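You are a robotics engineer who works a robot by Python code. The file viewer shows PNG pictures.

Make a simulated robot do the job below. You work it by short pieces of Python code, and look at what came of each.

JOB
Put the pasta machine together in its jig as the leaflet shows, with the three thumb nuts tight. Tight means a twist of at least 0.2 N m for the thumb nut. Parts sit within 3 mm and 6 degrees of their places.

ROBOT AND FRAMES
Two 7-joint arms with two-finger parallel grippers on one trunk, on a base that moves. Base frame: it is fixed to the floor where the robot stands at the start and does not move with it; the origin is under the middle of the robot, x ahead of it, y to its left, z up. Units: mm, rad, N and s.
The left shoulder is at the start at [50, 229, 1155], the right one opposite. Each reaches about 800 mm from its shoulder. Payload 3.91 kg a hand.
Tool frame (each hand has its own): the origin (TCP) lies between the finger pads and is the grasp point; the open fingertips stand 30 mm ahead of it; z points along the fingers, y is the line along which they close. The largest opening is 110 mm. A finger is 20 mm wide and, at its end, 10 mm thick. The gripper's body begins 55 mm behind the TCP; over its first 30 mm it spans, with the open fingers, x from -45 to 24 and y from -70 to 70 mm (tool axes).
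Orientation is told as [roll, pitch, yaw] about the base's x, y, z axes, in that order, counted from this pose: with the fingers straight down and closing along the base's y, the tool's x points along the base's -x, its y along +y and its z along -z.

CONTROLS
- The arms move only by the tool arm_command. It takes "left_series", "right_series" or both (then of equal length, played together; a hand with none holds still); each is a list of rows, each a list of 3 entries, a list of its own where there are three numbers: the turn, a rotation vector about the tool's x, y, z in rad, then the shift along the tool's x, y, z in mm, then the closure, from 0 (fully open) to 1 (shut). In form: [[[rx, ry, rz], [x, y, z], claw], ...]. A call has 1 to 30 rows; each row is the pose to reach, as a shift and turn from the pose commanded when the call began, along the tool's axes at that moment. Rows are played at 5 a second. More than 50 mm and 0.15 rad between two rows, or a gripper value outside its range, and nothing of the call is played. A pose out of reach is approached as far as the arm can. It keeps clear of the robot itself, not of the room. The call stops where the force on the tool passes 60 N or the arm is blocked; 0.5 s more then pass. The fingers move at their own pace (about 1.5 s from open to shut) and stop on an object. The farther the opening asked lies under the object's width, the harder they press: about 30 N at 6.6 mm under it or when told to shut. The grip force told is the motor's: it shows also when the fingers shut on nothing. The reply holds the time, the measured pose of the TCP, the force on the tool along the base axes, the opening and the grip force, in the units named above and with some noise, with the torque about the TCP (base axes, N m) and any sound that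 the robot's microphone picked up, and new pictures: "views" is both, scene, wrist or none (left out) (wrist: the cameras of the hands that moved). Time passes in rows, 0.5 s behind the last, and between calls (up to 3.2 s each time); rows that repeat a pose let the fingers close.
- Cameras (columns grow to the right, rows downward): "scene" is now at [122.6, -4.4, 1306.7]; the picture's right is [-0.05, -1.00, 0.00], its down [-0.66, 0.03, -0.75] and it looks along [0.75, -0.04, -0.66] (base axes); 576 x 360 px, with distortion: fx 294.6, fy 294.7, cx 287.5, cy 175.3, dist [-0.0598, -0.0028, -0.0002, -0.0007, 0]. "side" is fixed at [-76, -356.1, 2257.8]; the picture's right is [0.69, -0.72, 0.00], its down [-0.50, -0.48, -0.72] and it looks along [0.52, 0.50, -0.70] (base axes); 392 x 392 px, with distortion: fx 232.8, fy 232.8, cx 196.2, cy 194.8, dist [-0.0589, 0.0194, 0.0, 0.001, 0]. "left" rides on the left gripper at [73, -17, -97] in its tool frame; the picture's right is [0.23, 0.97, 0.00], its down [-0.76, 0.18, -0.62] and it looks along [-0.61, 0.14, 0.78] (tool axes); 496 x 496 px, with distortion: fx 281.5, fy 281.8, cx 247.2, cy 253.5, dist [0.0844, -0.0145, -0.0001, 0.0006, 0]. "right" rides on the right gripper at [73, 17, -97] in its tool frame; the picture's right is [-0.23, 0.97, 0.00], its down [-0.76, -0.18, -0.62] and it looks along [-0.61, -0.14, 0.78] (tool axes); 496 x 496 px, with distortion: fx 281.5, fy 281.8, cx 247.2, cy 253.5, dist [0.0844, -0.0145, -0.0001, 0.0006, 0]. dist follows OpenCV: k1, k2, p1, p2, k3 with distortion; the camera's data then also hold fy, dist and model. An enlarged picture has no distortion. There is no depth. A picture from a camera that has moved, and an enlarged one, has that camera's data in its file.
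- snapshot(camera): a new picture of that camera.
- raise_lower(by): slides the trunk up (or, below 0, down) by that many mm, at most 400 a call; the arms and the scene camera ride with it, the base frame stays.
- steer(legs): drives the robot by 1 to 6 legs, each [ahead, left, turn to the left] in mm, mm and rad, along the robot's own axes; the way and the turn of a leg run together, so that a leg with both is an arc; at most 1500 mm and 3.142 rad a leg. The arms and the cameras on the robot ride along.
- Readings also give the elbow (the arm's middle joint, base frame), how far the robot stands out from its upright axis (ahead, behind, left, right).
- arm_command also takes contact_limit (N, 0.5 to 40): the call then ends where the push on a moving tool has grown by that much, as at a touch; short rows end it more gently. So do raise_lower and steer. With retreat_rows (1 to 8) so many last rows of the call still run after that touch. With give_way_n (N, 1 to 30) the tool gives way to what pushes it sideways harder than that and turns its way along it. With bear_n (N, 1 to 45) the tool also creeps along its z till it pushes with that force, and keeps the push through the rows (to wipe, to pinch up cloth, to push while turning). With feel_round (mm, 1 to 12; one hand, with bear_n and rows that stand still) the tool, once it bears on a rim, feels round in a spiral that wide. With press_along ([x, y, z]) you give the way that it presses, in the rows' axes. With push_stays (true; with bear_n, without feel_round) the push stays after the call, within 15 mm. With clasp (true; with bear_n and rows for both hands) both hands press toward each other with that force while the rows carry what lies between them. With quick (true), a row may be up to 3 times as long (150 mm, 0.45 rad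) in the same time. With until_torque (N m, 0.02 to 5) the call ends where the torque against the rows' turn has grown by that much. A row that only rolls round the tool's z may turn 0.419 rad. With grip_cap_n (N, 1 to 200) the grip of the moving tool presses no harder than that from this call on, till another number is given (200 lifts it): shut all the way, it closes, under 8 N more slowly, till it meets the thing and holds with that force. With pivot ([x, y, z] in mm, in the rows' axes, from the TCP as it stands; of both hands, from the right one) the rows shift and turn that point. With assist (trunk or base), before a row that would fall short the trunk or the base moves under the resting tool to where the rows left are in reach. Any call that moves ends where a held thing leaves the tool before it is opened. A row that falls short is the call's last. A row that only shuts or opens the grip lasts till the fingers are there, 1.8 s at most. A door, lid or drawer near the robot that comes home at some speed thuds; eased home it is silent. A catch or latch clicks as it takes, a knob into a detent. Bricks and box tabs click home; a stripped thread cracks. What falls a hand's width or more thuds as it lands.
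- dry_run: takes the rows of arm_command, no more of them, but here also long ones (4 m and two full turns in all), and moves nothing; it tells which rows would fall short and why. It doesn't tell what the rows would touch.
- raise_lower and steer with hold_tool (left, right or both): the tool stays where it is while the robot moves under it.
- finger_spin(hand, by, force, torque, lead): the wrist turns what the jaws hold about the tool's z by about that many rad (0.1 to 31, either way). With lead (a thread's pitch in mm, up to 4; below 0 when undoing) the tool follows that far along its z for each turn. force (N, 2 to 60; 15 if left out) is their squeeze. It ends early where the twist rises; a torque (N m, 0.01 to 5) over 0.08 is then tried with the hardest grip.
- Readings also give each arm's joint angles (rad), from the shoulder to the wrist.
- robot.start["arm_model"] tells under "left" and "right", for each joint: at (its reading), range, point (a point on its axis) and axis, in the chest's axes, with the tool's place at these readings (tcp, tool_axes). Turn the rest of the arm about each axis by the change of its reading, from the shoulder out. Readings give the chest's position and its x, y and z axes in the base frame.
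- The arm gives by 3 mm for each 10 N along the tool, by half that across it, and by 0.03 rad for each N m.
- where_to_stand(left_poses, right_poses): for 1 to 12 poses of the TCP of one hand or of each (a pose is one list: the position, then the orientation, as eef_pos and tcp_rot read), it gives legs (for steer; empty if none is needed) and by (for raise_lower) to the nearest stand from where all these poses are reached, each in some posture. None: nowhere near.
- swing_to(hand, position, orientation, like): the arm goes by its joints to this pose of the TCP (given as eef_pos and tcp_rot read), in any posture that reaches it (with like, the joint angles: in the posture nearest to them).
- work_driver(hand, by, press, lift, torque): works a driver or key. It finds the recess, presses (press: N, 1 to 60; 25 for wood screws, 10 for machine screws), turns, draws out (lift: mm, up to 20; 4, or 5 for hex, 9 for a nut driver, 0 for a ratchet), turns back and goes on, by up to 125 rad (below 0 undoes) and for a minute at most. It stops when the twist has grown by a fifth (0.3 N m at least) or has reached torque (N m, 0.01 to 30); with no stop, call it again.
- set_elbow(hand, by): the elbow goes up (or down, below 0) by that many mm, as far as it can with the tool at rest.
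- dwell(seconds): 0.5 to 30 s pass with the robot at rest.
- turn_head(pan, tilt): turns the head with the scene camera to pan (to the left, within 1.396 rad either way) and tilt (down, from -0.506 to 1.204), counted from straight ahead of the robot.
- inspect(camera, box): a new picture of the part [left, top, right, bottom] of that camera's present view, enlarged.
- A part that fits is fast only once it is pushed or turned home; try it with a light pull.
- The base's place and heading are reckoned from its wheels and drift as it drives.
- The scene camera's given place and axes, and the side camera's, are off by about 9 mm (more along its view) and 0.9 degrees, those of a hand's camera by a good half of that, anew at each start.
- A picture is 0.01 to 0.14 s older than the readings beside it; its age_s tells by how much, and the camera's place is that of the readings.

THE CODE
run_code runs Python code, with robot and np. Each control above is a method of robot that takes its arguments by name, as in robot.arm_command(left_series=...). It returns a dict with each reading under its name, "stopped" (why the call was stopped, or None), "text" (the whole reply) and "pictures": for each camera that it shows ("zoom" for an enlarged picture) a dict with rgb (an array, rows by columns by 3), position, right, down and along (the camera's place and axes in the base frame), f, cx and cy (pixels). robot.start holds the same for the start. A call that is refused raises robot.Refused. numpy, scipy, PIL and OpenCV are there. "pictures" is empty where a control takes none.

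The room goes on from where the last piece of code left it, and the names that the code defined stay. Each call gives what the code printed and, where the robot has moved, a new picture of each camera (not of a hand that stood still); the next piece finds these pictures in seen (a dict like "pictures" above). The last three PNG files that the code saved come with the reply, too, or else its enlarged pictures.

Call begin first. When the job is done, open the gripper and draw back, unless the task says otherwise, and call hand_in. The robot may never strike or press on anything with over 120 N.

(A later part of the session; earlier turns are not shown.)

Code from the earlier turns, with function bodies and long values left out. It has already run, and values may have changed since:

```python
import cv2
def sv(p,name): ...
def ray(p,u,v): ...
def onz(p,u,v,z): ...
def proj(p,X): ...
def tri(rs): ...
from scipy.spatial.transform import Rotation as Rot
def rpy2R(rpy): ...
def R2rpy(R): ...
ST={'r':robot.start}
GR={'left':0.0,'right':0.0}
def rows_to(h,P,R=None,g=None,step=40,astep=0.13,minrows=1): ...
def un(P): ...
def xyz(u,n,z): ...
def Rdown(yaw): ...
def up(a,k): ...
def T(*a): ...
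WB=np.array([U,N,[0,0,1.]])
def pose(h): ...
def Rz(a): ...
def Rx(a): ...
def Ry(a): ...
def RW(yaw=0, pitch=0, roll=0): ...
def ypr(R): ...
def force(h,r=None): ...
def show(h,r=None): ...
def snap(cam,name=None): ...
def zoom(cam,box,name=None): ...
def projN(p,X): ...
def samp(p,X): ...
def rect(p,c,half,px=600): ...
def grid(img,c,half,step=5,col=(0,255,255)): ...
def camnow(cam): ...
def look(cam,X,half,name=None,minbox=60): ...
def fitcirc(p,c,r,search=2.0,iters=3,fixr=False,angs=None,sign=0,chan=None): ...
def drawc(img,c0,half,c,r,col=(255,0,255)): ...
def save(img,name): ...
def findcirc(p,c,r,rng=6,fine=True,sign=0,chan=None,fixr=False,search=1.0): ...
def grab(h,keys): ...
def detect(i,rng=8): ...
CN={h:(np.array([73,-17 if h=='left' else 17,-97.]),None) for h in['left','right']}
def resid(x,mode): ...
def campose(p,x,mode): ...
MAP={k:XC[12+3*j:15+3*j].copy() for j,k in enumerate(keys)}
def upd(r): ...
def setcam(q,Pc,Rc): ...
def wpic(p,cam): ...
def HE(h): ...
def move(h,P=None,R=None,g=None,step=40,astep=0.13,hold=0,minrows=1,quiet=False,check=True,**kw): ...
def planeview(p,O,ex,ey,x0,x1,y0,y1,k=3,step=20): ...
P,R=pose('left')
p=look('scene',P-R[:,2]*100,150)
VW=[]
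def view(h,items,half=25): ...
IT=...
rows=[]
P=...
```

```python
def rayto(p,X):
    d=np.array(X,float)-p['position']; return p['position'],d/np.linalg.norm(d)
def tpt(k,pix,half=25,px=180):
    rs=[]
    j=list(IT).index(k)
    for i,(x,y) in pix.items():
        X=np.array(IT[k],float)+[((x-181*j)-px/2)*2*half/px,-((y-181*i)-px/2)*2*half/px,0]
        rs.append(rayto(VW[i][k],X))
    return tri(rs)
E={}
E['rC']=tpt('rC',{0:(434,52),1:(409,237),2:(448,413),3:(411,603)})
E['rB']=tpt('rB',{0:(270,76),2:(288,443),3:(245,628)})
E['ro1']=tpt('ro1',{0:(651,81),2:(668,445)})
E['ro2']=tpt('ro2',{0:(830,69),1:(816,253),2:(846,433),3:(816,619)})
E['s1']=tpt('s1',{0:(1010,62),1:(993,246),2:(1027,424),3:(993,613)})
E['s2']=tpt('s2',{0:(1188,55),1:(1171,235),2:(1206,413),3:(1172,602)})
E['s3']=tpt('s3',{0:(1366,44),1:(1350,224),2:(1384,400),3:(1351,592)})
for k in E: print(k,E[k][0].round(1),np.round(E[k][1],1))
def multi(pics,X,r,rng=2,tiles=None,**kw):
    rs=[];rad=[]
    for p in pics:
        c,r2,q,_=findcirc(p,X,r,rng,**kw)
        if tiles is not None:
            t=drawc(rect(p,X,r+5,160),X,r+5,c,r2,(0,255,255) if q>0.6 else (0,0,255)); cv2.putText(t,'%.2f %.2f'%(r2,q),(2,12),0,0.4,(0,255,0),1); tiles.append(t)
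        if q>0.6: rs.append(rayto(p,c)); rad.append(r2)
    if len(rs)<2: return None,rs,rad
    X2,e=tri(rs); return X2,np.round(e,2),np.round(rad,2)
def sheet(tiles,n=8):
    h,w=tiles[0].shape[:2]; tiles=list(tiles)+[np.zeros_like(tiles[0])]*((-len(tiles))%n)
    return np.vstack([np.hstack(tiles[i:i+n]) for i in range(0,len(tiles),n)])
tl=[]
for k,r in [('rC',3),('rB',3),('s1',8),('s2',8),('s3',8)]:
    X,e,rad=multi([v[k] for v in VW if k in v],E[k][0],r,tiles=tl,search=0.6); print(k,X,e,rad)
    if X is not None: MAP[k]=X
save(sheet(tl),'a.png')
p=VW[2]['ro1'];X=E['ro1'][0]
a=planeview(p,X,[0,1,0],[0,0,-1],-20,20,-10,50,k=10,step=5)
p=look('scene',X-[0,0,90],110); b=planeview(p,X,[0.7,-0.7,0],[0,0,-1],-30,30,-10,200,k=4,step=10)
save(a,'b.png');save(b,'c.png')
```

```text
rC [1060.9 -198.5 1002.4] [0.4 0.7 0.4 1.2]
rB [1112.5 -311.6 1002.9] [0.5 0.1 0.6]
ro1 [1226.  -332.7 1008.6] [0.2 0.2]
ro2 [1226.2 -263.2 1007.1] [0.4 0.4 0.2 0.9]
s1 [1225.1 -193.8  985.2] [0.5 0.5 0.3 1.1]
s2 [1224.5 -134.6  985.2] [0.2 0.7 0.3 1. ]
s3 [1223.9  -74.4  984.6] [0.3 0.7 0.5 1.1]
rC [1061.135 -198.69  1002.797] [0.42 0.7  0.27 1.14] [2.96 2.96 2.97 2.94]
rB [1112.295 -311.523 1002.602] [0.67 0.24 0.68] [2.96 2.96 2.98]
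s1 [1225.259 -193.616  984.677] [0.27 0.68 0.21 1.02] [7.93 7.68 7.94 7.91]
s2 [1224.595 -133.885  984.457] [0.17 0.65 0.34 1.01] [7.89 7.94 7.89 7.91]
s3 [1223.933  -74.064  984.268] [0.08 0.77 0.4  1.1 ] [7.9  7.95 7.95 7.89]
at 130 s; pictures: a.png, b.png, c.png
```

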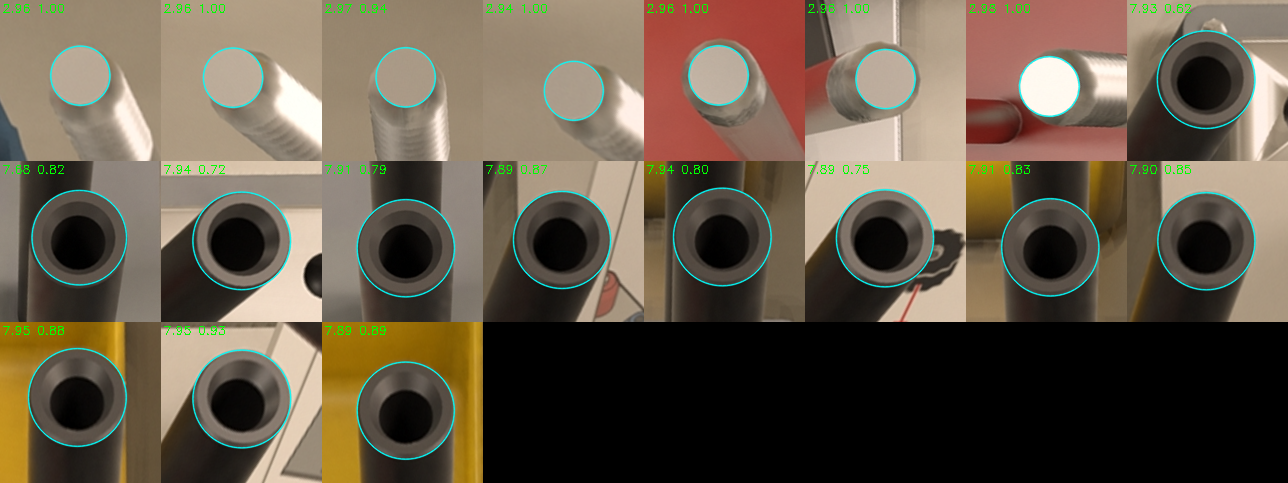

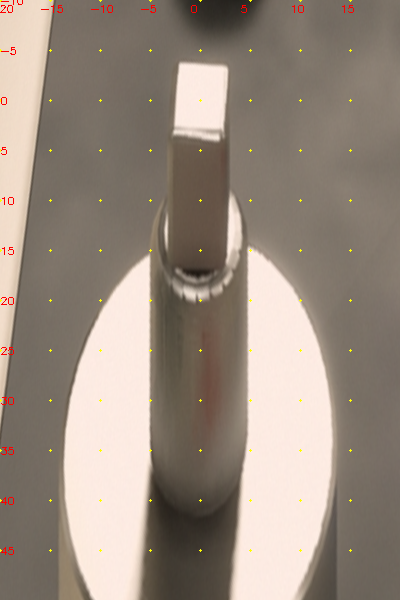

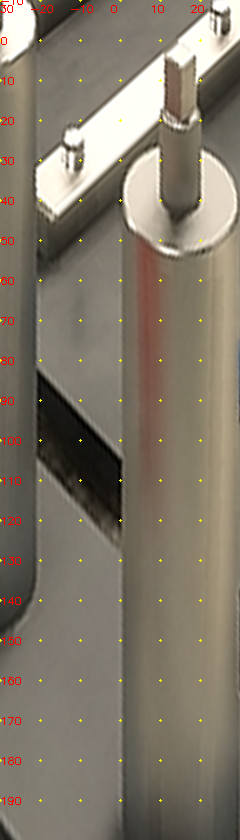

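```python
MAP['ro1']=E['ro1'][0];MAP['ro2']=E['ro2'][0]
move('right',[1320,-380,1170],RW())
VR=VW; VW=[]
IT={'n1':[558,-173,830],'n2':[614,-206,830],'n3':[736,-308,830],'g1':[561,-273,826],'g2':[615,-284,826],'dial':[688,-306,835],'cb':[683,-226,852],'pin':[708,-202,855],'hub':[695,-150,835],'b4':MAP['b4']}
rows=[]
for P,a in [([600,-270,980],(0,0,0)),([700,-260,980],(0.5,-0.1,0)),([640,-280,990],(-0.6,0.1,0)),([660,-220,990],(0,-0.1,0))]:
    move('left',P,RW(*a)); o=view('left',IT,26)
    rows.append(np.hstack([grid(rect(o[k],IT[k],25,150),IT[k],25,10) if k in o else np.zeros((151,151,3),np.uint8) for k in IT]))
save(np.vstack(rows),'a.png')
```

```text
right pos [1319.1 -382.2 1169.6] ypr [0.    0.007 0.002] F [-0.5  0.5 -0.8] T [-0.03 -0.    0.  ] w 110.2 gf 0.1 stop None
left pos [ 599.9 -270.1  980.9] ypr [ 0.002 -0.    -0.006] F [-0.7  0.7 -0.2] T [0.01 0.01 0.02] w 110.1 gf 0.1 stop None
left pos [ 699.8 -260.6  979.8] ypr [ 0.503 -0.096  0.008] F [-0.2  0.6  0.4] T [ 0.03 -0.02 -0.01] w 110.1 gf 0.1 stop None
left pos [ 641.  -280.1  989. ] ypr [-0.601  0.1   -0.002] F [-0.4 -0.3 -0.5] T [-0.02 -0.02  0.  ] w 110.1 gf 0.1 stop None
left pos [ 659.  -220.4  991.3] ypr [-0.002 -0.099 -0.001] F [ 0.3 -1.  -0.3] T [ 0.01 -0.01  0.  ] w 110.1 gf 0.0 stop None
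at 140 s; pictures: scene, right, left, side, a.png
```

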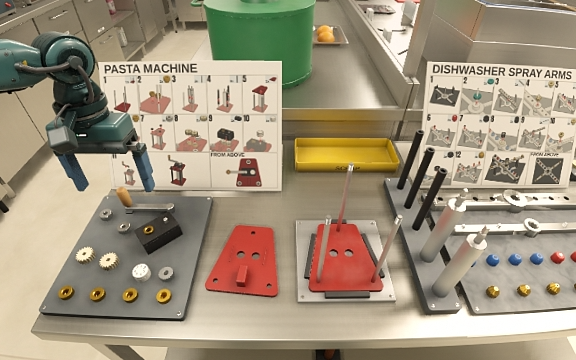

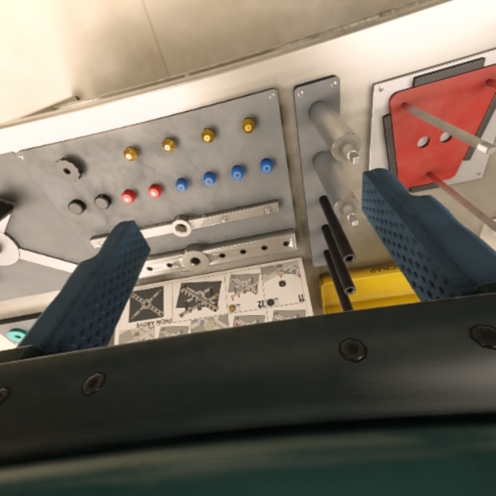

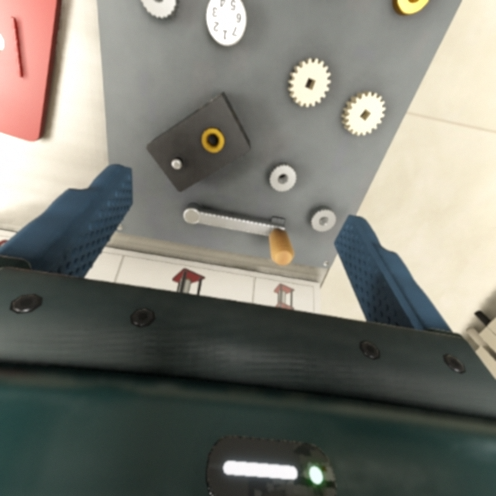

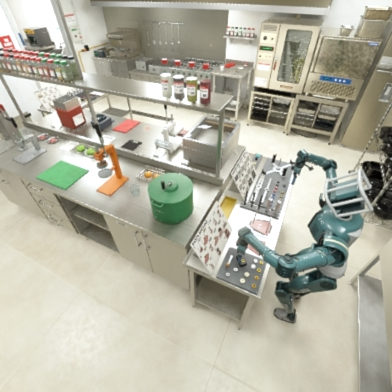

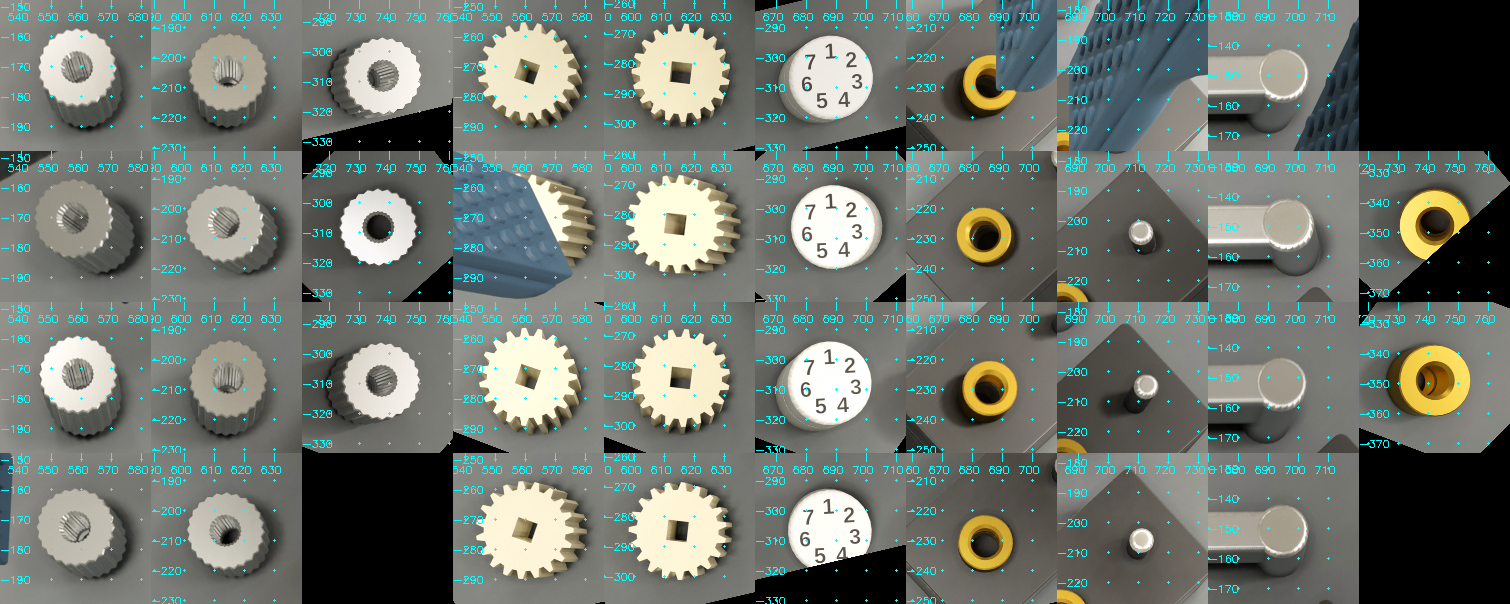

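```python
VT=VW
tl=[]
for k,r,kw in [('n1',12.6,{}),('n2',12.6,{}),('n3',12.6,{}),('dial',13.7,{}),('cb',9,{}),('pin',2.5,{}),('hub',7.5,{})]:
    X=np.array(IT[k],float); rs=[]
    for v in VT:
        if k in v and not (v is VT[0] and k in('cb','pin')):
            c=findcirc(v[k],X,r,7,fine=False); rs.append(rayto(v[k],c))
    X,e=tri(rs); print(k,X.round(1),np.round(e,1)); MAP[k]=X
    for v in VT:
        if k in v: tl.append(drawc(rect(v[k],X,18,160),X,18,X,r))
save(sheet(tl,9),'a.png')
out=[]
for k in['g1','g2']:
    X=np.array(IT[k],float);X[2]=827.5
    out.append(np.hstack([grid(rect(VT[i][k],X,20,480),X,20,5,(255,0,0)) for i in (0,2,3)]))
save(np.vstack(out),'b.png')
```

```text
n1 [ 559.1 -172.5  832. ] [0.6 1.1 0.8 0.9]
n2 [ 614.5 -206.7  831.9] [0.6 1.  0.8 0.8]
n3 [ 736.6 -308.7  831.6] [0.5 0.5 0.8]
dial [ 688.4 -306.8  833.4] [0.6 0.6 0.8 0.5]
cb [ 684.6 -230.8  855.1] [0.9 0.5 0.6]
pin [ 710.9 -205.8  858.3] [1.1 0.8 0.9]
hub [ 695.3 -148.   832.5] [0.8 0.8 0.9 0.9]
at 140 s; pictures: a.png, b.png
```

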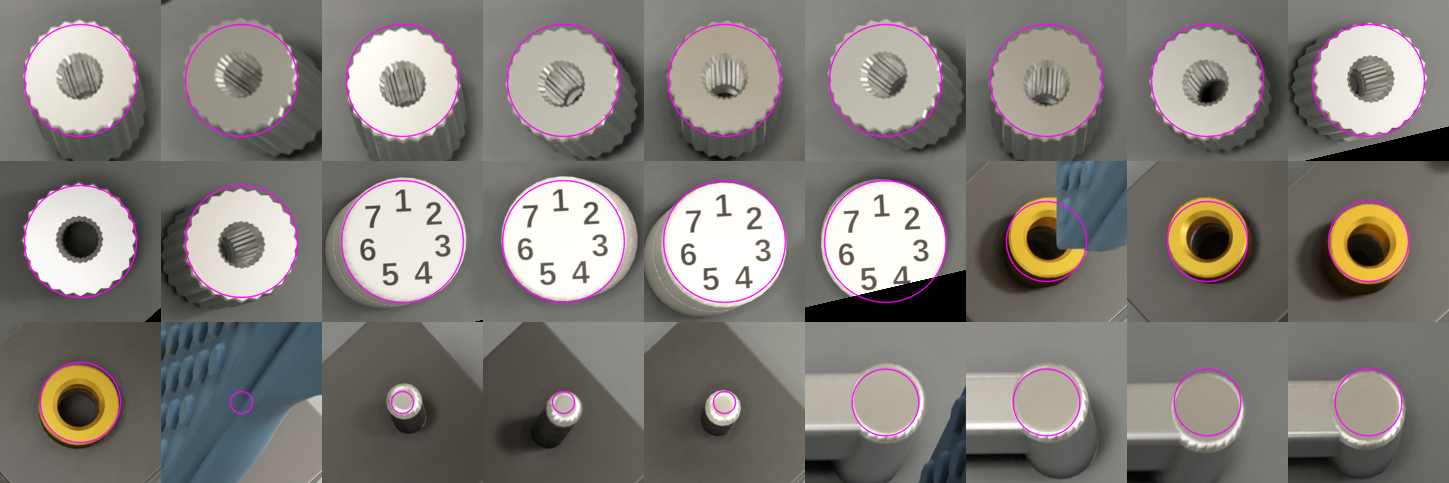

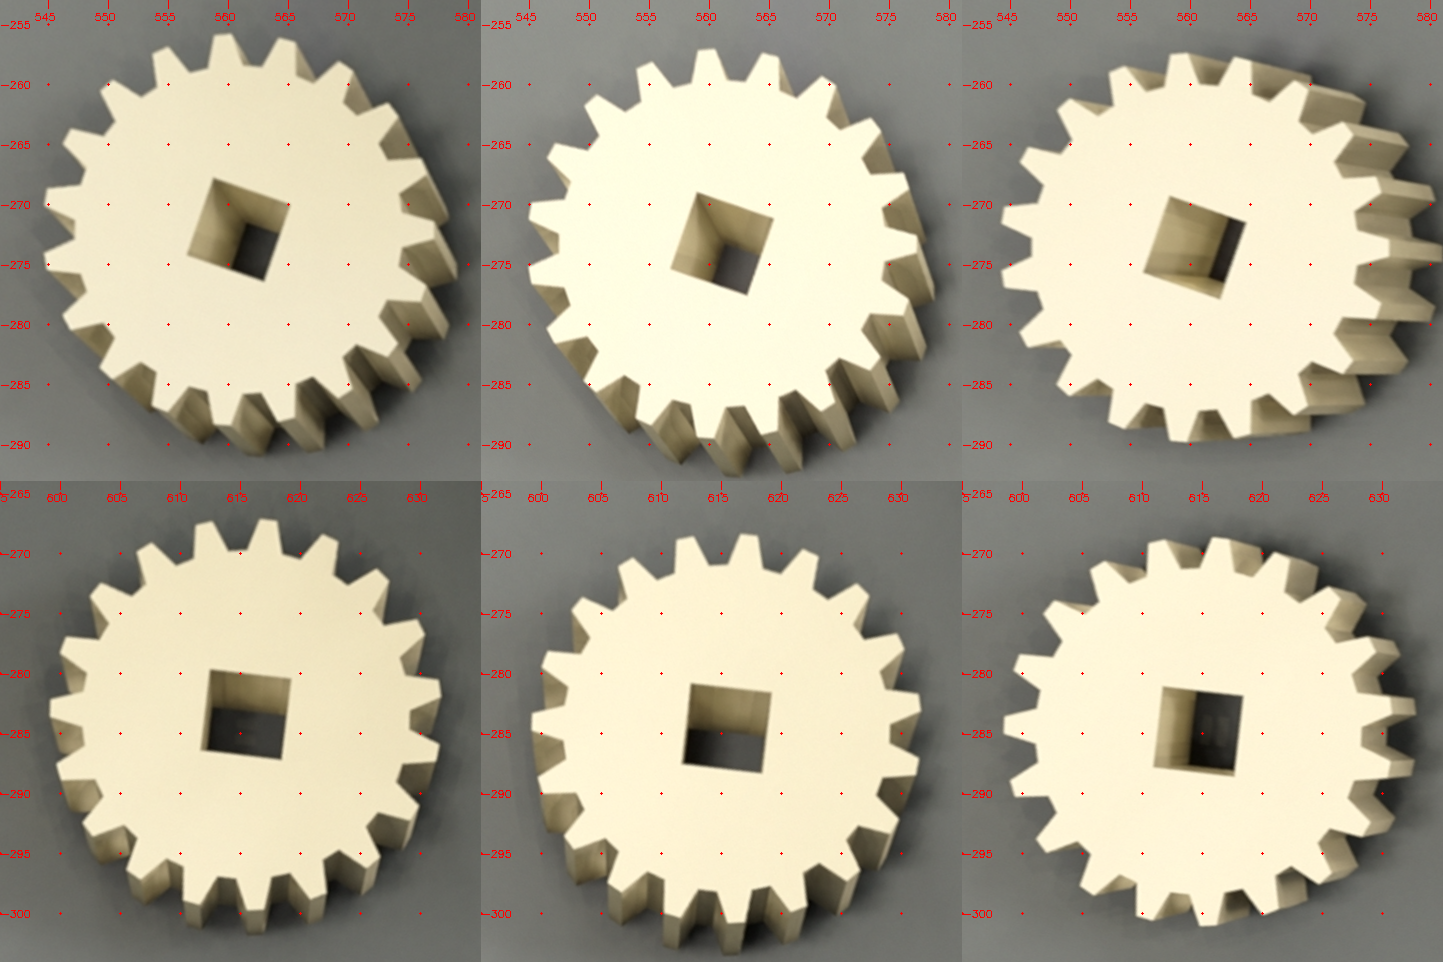

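```python
CEN=(MAP['hl']+MAP['hr'])/2
MAP['rA']=2*np.array([CEN[0]+0.6,0,0])*np.array([1,0,0])+MAP['rB']*np.array([-1,1,1])-[0,1.0,0]
print(CEN,MAP['rA'])
def sdbox(Q,lo,hi):
    d=np.maximum(np.array(lo)-Q,Q-np.array(hi)); return np.linalg.norm(np.maximum(d,0),axis=1)+np.minimum(d.max(1),0)
def sdcap(Q,a,b,r):
    a=np.array(a,float);b=np.array(b,float);t=np.clip((Q-a)@(b-a)/max((b-a)@(b-a),1e-9),0,1); return np.linalg.norm(Q-a-t[:,None]*(b-a),axis=1)-r
def gdist(h,P,R,w,X):
    Q=(X-P)@R; s=-1 if h=='left' else 1; Qa=Q.copy();Qa[:,1]=abs(Q[:,1])
    d={'tip':sdbox(Qa,[-10,w/2,0],[10,w/2+11,30]),'fing':sdbox(Qa,[-14,w/2,-55],[14,w/2+19,0]),
    'body':sdbox(Q,[-25,-63,-108],[25,63,-48]),'block':sdbox(Q,[-45,-32,-106],[-24,32,-55]),
    'cam':sdcap(Q,[83,s*19,-112],[83,s*19,-112],25),'br':sdcap(Q,[35,s*8,-128],[75,s*17,-118],10),'wr':sdcap(Q,[0,0,-190],[0,0,-190],50)}
    a=np.c_[np.hypot(Q[:,0],Q[:,1])-38,np.abs(Q[:,2]+128)-24]; d['ring']=np.linalg.norm(np.maximum(a,0),axis=1)+np.minimum(a.max(1),0)
    return d
def rodpts(keys_=('rA','rB','rC'),top=1003): return np.array([[*MAP[k][:2],z] for k in keys_ for z in np.arange(820,top+1,3)])
RP=rodpts()
for hole,oth in[('hl','hr'),('hr','hl')]:
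    print(hole)
    for yaw in np.arange(-60,200,10):
        best=None
        for pit in np.arange(-0.2,0.31,0.05):
            R=RW(np.radians(yaw),pit); P=MAP[hole]+[0,0,6]-R[:,2]*25
            d=gdist('left',P,R,30,RP); k=min(d,key=lambda k:d[k].min()); c=d[k].min()-4
            if best is None or c>best[0]:
                Xo=np.array([[*MAP[oth][:2],z] for z in (822,826,830)]); best=(round(c,1),round(pit,2),k,round(gdist('left',P,R,30,Xo)['tip'].min()-12,1))
        if best[0]>5: print(yaw,best)
```

```text
[1060.911 -252.176  819.161] [1010.727 -312.523 1002.602]
hl
-20 (np.float64(8.9), np.float64(0.05), 'cam', np.float64(-10.0))
-10 (np.float64(10.5), np.float64(0.05), 'block', np.float64(-8.6))
0 (np.float64(9.6), np.float64(0.1), 'wr', np.float64(-8.1))
10 (np.float64(9.4), np.float64(0.1), 'block', np.float64(-8.5))
110 (np.float64(8.5), np.float64(-0.1), 'block', np.float64(6.5))
120 (np.float64(11.0), np.float64(-0.0), 'body', np.float64(4.0))
130 (np.float64(6.4), np.float64(-0.0), 'br', np.float64(1.1))
180 (np.float64(11.5), np.float64(-0.0), 'block', np.float64(-8.1))
190 (np.float64(11.5), np.float64(-0.0), 'block', np.float64(-8.5))
hr
-10 (np.float64(9.2), np.float64(0.1), 'block', np.float64(-8.6))
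0 (np.float64(9.9), np.float64(0.1), 'wr', np.float64(-8.1))
40 (np.float64(6.6), np.float64(0.1), 'wr', np.float64(-3.4))
70 (np.float64(9.1), np.float64(0.1), 'block', np.float64(6.1))
160 (np.float64(7.3), np.float64(-0.0), 'br', np.float64(-9.9))
at 140 s; pictures: none, as the robot has not moved
```

```python
def gw(w): return float(np.clip(1-w/110.,0,1))
def est(h):
    # blended estimate of the tool pose (tool reading + camera reading)
    p=camnow(h); t,Rc=HE(h); R=np.array([p['right'],p['down'],p['along']]).T@Rc.T
    return p['position']-R@t, R
def rel(h,d=(0,0,0),rot=None,g=None,step=40,astep=0.13,hold=0,minrows=1,pv=None,quiet=False,**kw):
    # move by world shift d and world rotation vector rot (about the world point pv if given)
    P,R=pose(h); M=np.eye(3) if rot is None else Rot.from_rotvec(rot).as_matrix()
    P2=P+np.array(d,float)
    if pv is not None: P2=np.array(pv)+M@(P-np.array(pv))+np.array(d,float)
    return move(h,P2,M@R,g,step,astep,hold,minrows,quiet,check=np.linalg.norm(d)>30 or rot is not None,**kw)
def fix(h,P,R,tol=0.6,atol=0.004,n=3):
    for i in range(n):
        Pe,Re=est(h); d=np.array(P)-Pe; rv=Rot.from_matrix(R@Re.T).as_rotvec()
        if np.linalg.norm(d)<tol and np.linalg.norm(rv)<atol: break
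        rel(h,d,rv if np.linalg.norm(rv)>atol*0.6 else None,hold=1,quiet=True)
    Pe,Re=est(h); print('fix',h,Pe.round(1),ypr(Re),'err',(Pe-P).round(1))
Rb=RW(0,0.1); B=MAP['b4']
Pg=np.array([B[0],B[1],821.0])-Rb[:,2]*25
move('left',Pg+[0,0,90],Rb,g=gw(42))
move('left',Pg+[0,0,25],Rb,hold=2)
fix('left',Pg+[0,0,25],Rb)
p=look('left',B,30,'a.png'); c,r_,q,_=findcirc(p,B,11.6,3,sign=-1,chan=(1,0.5,-1)); print(c,r_,q)
P,R=est('left'); print(R.T@(c-P))
```

```text
left pos [ 743.6 -349.2  935.6] ypr [ 0.006  0.103 -0.004] F [-0.3 -0.4 -1.1] T [ 0.    0.01 -0.02] w 42.6 gf 0.0 stop None
left pos [ 740.2 -351.1  871.3] ypr [-0.004  0.097  0.006] F [-0.6 -0.4  0.4] T [ 0.01 -0.   -0.01] w 42.6 gf 0.0 stop None
fix left [ 742.3 -350.6  870.9] [-0.002  0.101 -0.004] err [ 0.2 -0.2  0.1]
[ 742.147 -347.989  825.819] 12.004775026509169 1.0
[ 1.914  0.325 45.155]
at 145 s; pictures: scene, left, side, a.png
```

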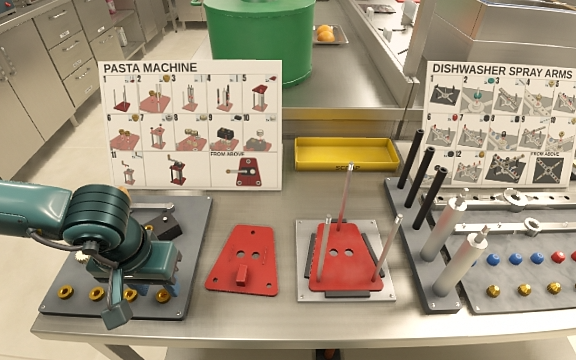

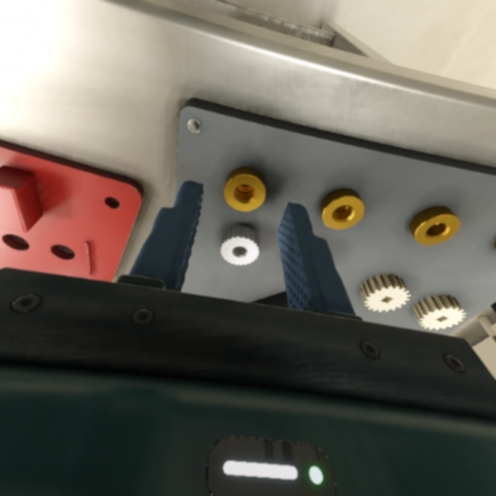

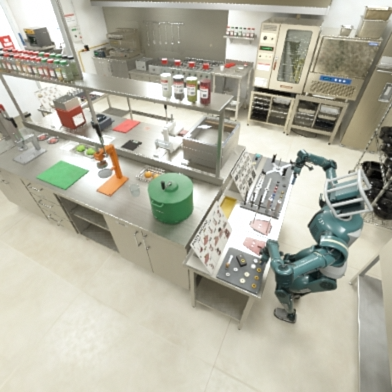

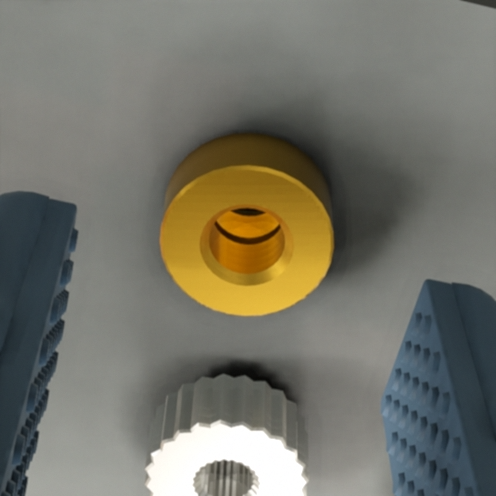

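```python
r=rel('left',[0,0,-30],step=3,contact_limit=3)
print(r['text'])
P,R=est('left');print(P,P+R[:,2]*30)
```

```text
left pos [ 743.3 -350.8  846.9] ypr [-0.002  0.1   -0.004] F [-0.5 -0.7 -0.3] T [-0.02  0.01 -0.03] w 42.6 gf 0.0 stop stopped in row 10 (left hand): the force on the tool changed by as much as was asked; the commanded pose now lies on the row's line, as far along as the tool got
clock: 147.3
left_eef_pos: [812.0, -127.5, 846.9]
left_tcp_rot: [-0.004, -0.1, 1.854]
left_contact_force: [-0.3, -0.8, -0.3]
left_torque: [-0.02, 0.0, -0.03]
left_grip_width: 42.6
left_gripper_force: 0.0
left_joint angles: [1.642, 0.908, -2.19, 2.171, -1.986, 1.063, -1.765]
left_elbow: [598.8, -297.1, 1181.2]
right_eef_pos: [1374.2, 6.3, 1171.6]
right_tcp_rot: [0.0, -0.004, 1.859]
right_contact_force: [-0.1, 0.1, -0.1]
right_torque: [0.03, -0.01, -0.02]
right_grip_width: 110.2
right_gripper_force: 0.3
right_joint angles: [2.206, 1.374, -1.627, 2.019, -1.19, 2.014, -2.419]
right_elbow: [1588.3, -151.5, 1225.0]
left joints allow a turn about the tool's z of: [1.396, -4.887]
trunk travel left (down, up): [-398.0, 105.0]
robot x, y, heading: [1112.2, -407.5, 1.856]
stands out: [394.0, 295.0, 532.0, 591.0]
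chest position: [1114.7, -409.3, 1177.2]
chest axes: [[-0.2784, 0.9605, 0.0001], [-0.9605, -0.2784, 0.0], [0.0, -0.0001, 1.0]]
head pan, tilt: [-0.002, 0.749]
stopped in row 10 (left hand): the force on the tool changed by as much as was asked; the commanded pose now lies on the row's line, as far along as the tool got
[ 742.571 -351.429  846.84 ] [ 742.708 -348.44   816.989]
at 147 s; pictures: scene, left, side
```

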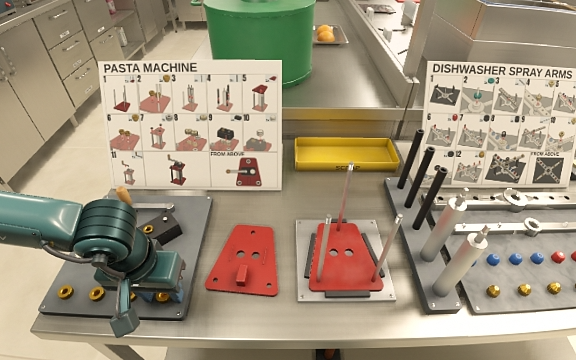

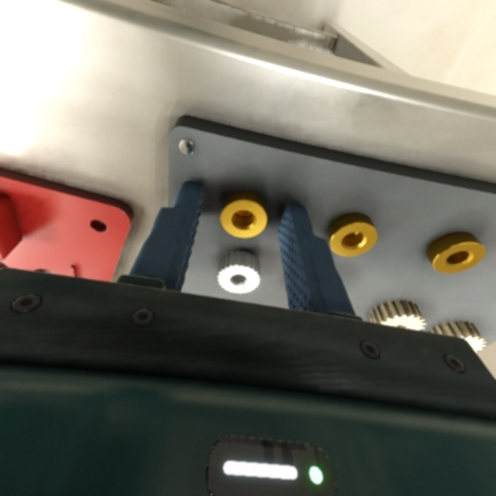

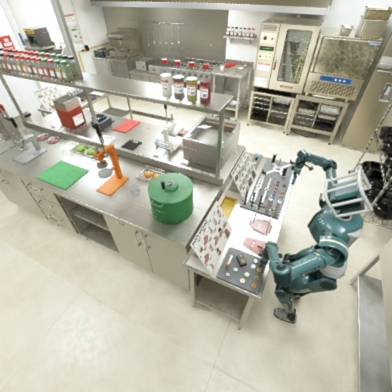

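```python
def grip(h,g,n=1,**kw):
    r=upd(robot.arm_command(**{h+'_series':[[[0,0,0],[0,0,0],float(g)]]*n},**kw)); GR[h]=g; show(h,r); return r
rel('left',[-0.4,0.4,1.5],hold=1)
grip('left',gw(14),3)
BY=dict(sign=-1,chan=(1,0.5,-1))
p=look('left',B,25); c,r_,q,_=findcirc(p,B,12,3,**BY); P,R=est('left'); off0=R.T@(c-P); print(c,r_,q,off0,P)
rel('left',[0,0,12],step=3,contact_limit=15)
rel('left',[0,0,40],hold=1)
def held_circle(h,off,r,rng=3,name=None,**kw):
    P,R=est(h); X=P+R@off; p=look(h,X,r+10,name); c,r_,q,_=findcirc(p,X,r,rng,**kw); o=R.T@(c-P); print('held',o.round(2),round(r_,2),q); return o
off=held_circle('left',off0,12,name='a.png',**BY)
```

```text
left pos [ 741.6 -350.6  847.8] ypr [-0.002  0.1   -0.004] F [-0.6 -0.1  0.4] T [ 0.05 -0.   -0.03] w 42.6 gf 0.1 stop None
left pos [ 741.5 -350.7  847.9] ypr [-0.002  0.1   -0.004] F [-0.5 -0.1  0.2] T [ 0.02  0.03 -0.02] w 22.8 gf 25.7 stop None
[ 741.763 -347.419  825.819] 12.105666974923667 0.725 [-1.327 -0.24  23.384] [ 741.446 -351.071  848.953]
left pos [ 741.8 -350.7  861. ] ypr [-0.002  0.102 -0.004] F [ 0.5 -1.1 -0.6] T [-0.03 -0.02 -0.04] w 22.8 gf 25.6 stop None
left pos [ 741.6 -350.7  901.3] ypr [-0.002  0.1   -0.004] F [ 0.7 -0.  -0.1] T [ 0.02 -0.03  0.01] w 22.8 gf 25.7 stop None
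held [-1.66 -0.27 23.42] 11.78 0.8333333333333334
at 151 s; pictures: scene, left, side, a.png
```

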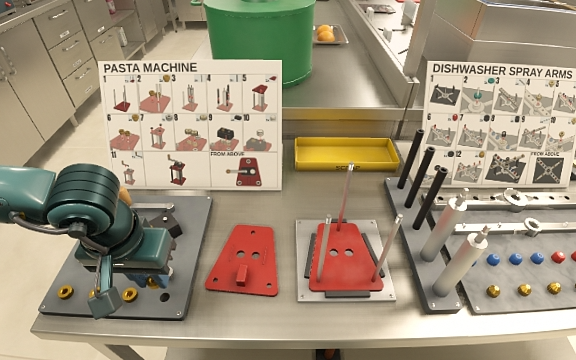

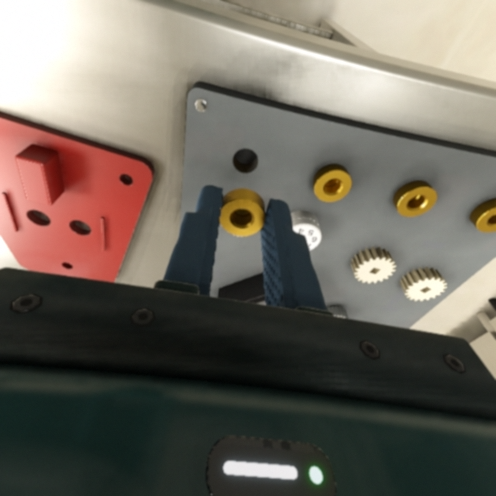

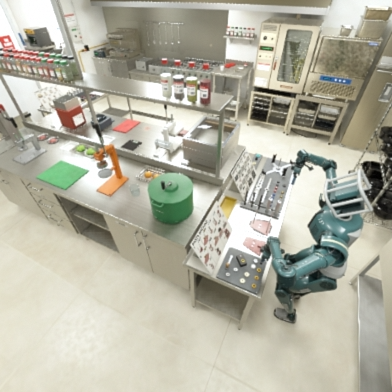

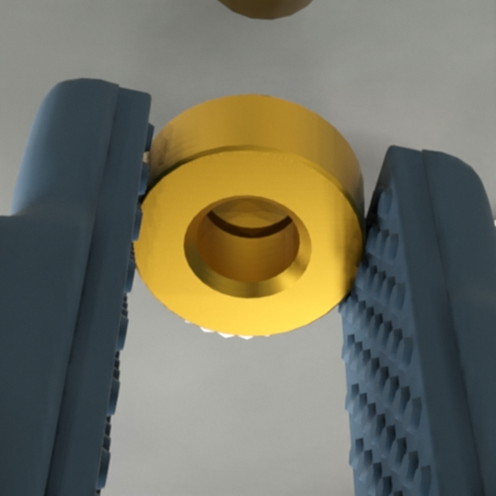

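```python
Rb=RW(0,0.1); H=MAP['hr']
def tcp_for(X,R,off): return np.array(X,float)-R@off
Ps=tcp_for(H+[0,0,10],Rb,off)
move('left',[760,-330,1080],Rb)
move('left',[Ps[0],Ps[1],1080],Rb,hold=2)
fix('left',[Ps[0],Ps[1],1080],Rb,tol=1)
rel('left',[0,0,-130],step=10,contact_limit=5)
print(ST['r']['left_joint angles'],WB@ST['r']['left_elbow'])
p=look('scene',[1060,-260,980],130,'a.png')
```

```text
left pos [ 760.8 -331.  1078.3] ypr [-0.002  0.1   -0.004] F [ 0.2  0.4 -1.1] T [ 0.01 -0.    0.02] w 22.8 gf 25.6 stop None
left pos [1076.8 -253.7 1079.7] ypr [-0.002  0.102  0.   ] F [ 0.4  0.3 -0.2] T [-0.04  0.    0.03] w 22.4 gf 24.5 stop None
fix left [1075.5 -255.5 1079.9] [-0.001  0.101  0.003] err [-0.1  0.5 -0.1]
left pos [1074.8 -255.4  948.8] ypr [-0.002  0.102  0.002] F [-0.2 -0.5  0.1] T [-0.01  0.01  0.  ] w 22.4 gf 24.2 stop None
[1.738, -0.173, -1.923, 1.246, -1.386, 1.251, -1.763] [ 796.676 -355.091 1222.6  ]
at 161 s; pictures: scene, left, side, a.png
```

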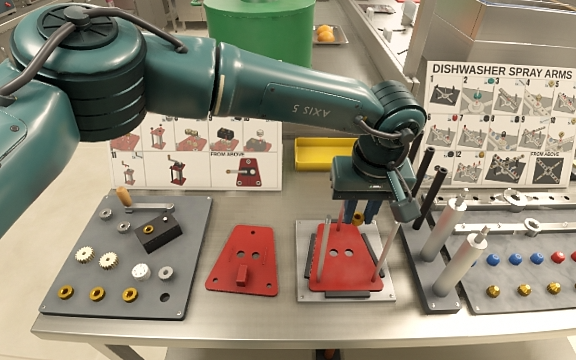

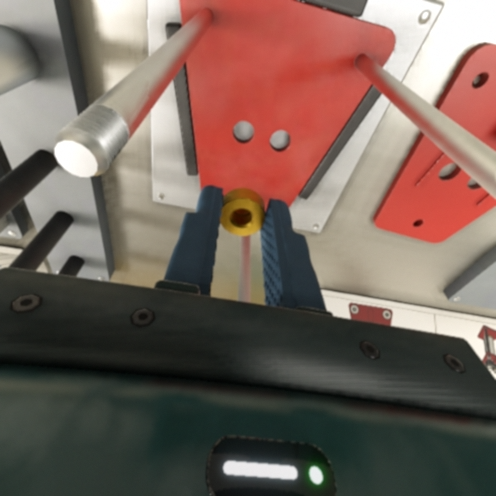

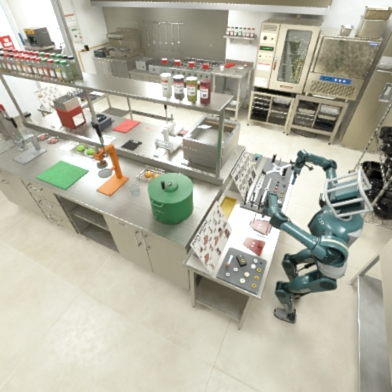

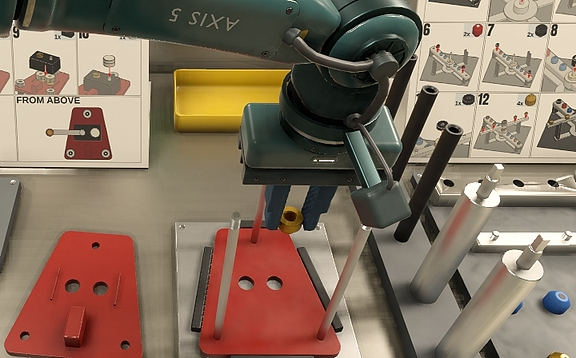

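```python
P,R=est('left')
rel('left',Ps+[0,0,24]-P,step=10,contact_limit=5,hold=1)
RED=dict(sign=1,chan=(1,-1,0))
def see(h,X,r,rng=3,name=None,**kw):
    p=look(h,X,r+8); c,r_,q,_=findcirc(p,X,r,rng,**kw); print('see',c.round(2),round(r_,2),round(q,2),'d',(c-X).round(2))
    if name: save(drawc(rect(p,X,r+8,400),X,r+8,c,r_),name)
    return c
c=see('left',H,8.2,name='a.png',**RED); c2=see('left',MAP['hl'],8.2,**RED)
P,R=est('left'); print('bush top',P+R@off, ypr(R))
```

```text
left pos [1075.2 -256.8  875.9] ypr [-0.003  0.102  0.002] F [ 0.5  0.3 -0.1] T [0.02 0.05 0.02] w 22.4 gf 24.6 stop None
see [1077.16 -254.06  819.21] 8.31 0.76 d [ 1.3  -2.03  0.  ]
see [1047.28 -254.37  819.11] 8.26 0.76 d [ 1.32 -2.05  0.  ]
bush top [1075.109 -252.669  852.997] [-0.002  0.101  0.002]
at 165 s; pictures: scene, left, side, a.png
```

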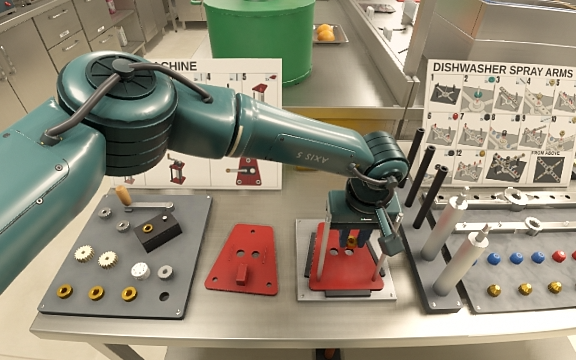

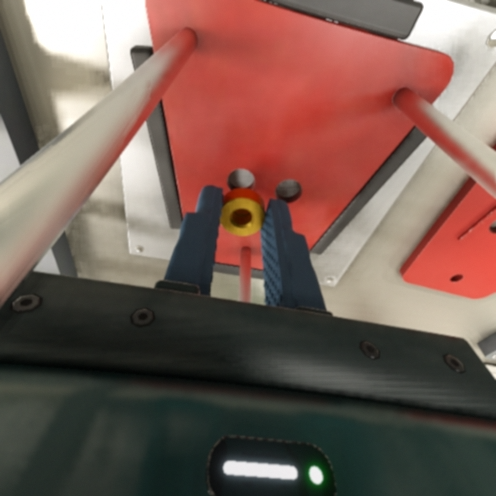

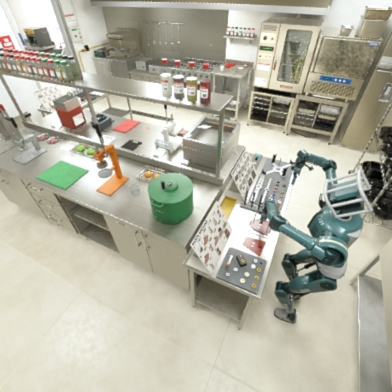

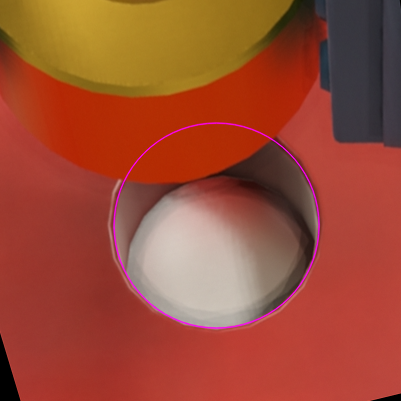

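```python
rel('left',[2.0,-1.4,-10],step=3,contact_limit=5,hold=1)
c2=see('left',MAP['hl'],8.2,name='a.png',**RED)
P,R=est('left'); print('bush top',P+R@off,'want',c2+MAP['hr']-MAP['hl'])
p=camnow('left'); print(p['tP'],p['gpos']-p['tR']@CN['left'][0], ST['r']['chest position'])
```

```text
left pos [1076.5 -258.1  865.7] ypr [-0.002  0.102  0.002] F [-0.1 -0.9 -0.8] T [-0.02  0.02 -0.02] w 22.4 gf 24.3 stop None
see [1046.65 -254.6   819.11] 8.24 0.63 d [ 0.68 -2.28  0.  ]
bush top [1077.283 -254.578  842.977] want [1076.545 -254.311  819.207]
[1076.469 -258.094  865.7  ] [1078.258 -259.24   866.771] [1114.0, -409.9, 1175.2]
at 166 s; pictures: scene, left, side, a.png
```

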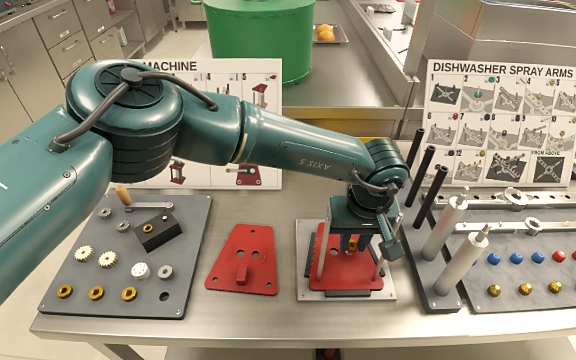

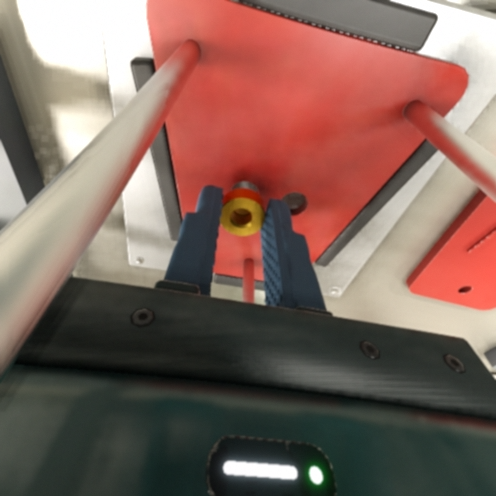

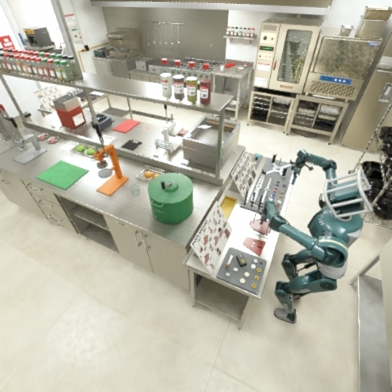

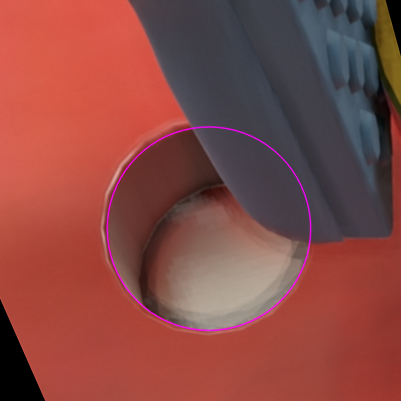

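```python
rel('left',[-0.7,0.2,-3],step=3,contact_limit=5,quiet=True)
r=rel('left',[0,0,-14],step=1.5,contact_limit=4)
P,R=est('left'); print('bush top',P+R@off)
```

```text
left pos [1074.8 -257.4  851.1] ypr [-0.003  0.102  0.002] F [-0.2  0.8  0.6] T [0.04 0.02 0.04] w 22.4 gf 24.9 stop stopped in row 10 (left hand): the force on the tool changed by as much as was asked; the commanded pose now lies on the row's line, as far along as the tool got
bush top [1075.548 -253.431  827.379]
at 169 s; pictures: scene, left, side
```

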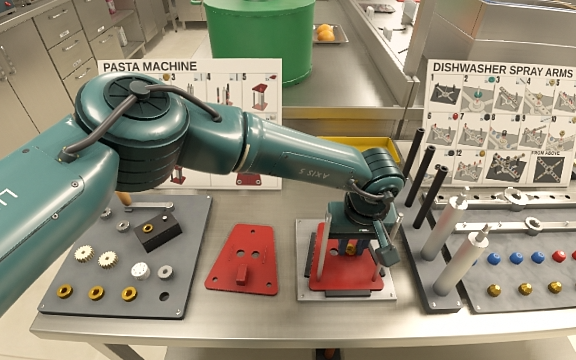

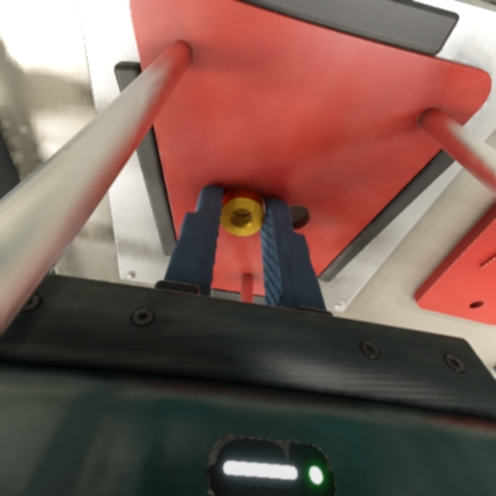

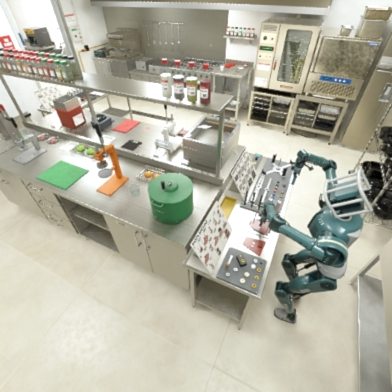

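```python
def snd(r):
    for l in r['text'].split('\n'):
        if not any(l.startswith(s) for s in('clock','left_','right_','trunk','robot x','stands','chest','head pan','left joints','right joints')): print('  >',l)
def press(h,F,n=6,feel=None,along=(0,0,-1),**kw):
    P,R=pose(h); a=(R.T@np.array(along,float)).tolist()
    if feel: kw['feel_round']=feel
    r=upd(robot.arm_command(**{h+'_series':[[[0,0,0],[0,0,0],float(GR[h])]]*n},bear_n=F,press_along=a,**kw)); show(h,r); snd(r); return r
r=press('left',15,8)
P,R=est('left'); print('bush top',P+R@off)
```

```text
left pos [1076.2 -256.8  849.9] ypr [-0.003  0.107  0.002] F [-3.3  1.  13.8] T [ 0.09  0.09 -0.05] w 22.4 gf 24.7 stop None
bush top [1075.994 -253.308  826.463]
at 171 s; pictures: scene, side
```

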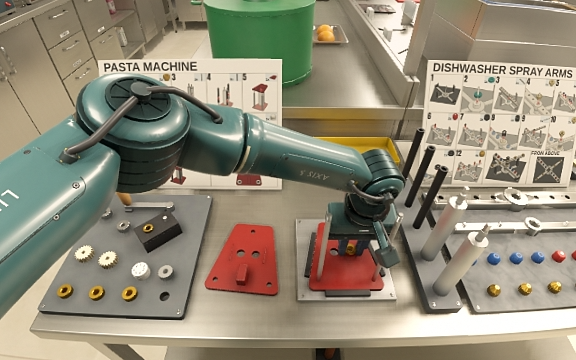

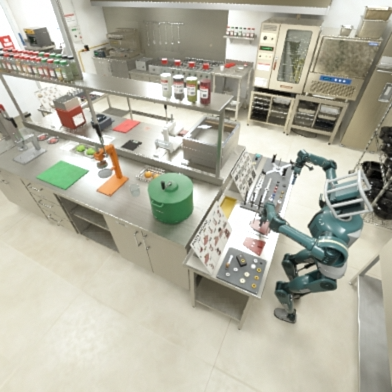

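```python
upd(robot.dwell(seconds=0.5)); show('left')
grip('left',gw(34),2)
rel('left',[0,0,35],step=5,contact_limit=6,hold=1)
c=see('left',H+[0,0,10],12,name='a.png',**BY); c2=see('left',MAP['hl'],8.2,**RED)
look('left',H+[-10,0,5],35,'b.png')
```

```text
left pos [1076.2 -256.8  849.9] ypr [-0.003  0.107  0.002] F [-2.6 -0.1 13.6] T [ 0.04  0.08 -0.03] w 22.4 gf 25.0 stop None
left pos [1076.7 -255.3  848.6] ypr [-0.003  0.107 -0.   ] F [-0.5 -0.8  2.2] T [ 0.01 -0.01 -0.02] w 33.1 gf 0.1 stop None
left pos [1077.1 -256.   877.8] ypr [-0.002  0.099  0.003] F [-0.4  0.7 -0.8] T [0.01 0.02 0.  ] w 33.3 gf 0.0 stop None
see [1077.64 -253.06  829.21] 11.91 0.98 d [ 1.78 -1.03  0.  ]
see [1047.68 -253.45  819.11] 8.25 0.82 d [ 1.71 -1.13  0.  ]
at 175 s; pictures: scene, left, side, a.png, b.png
```

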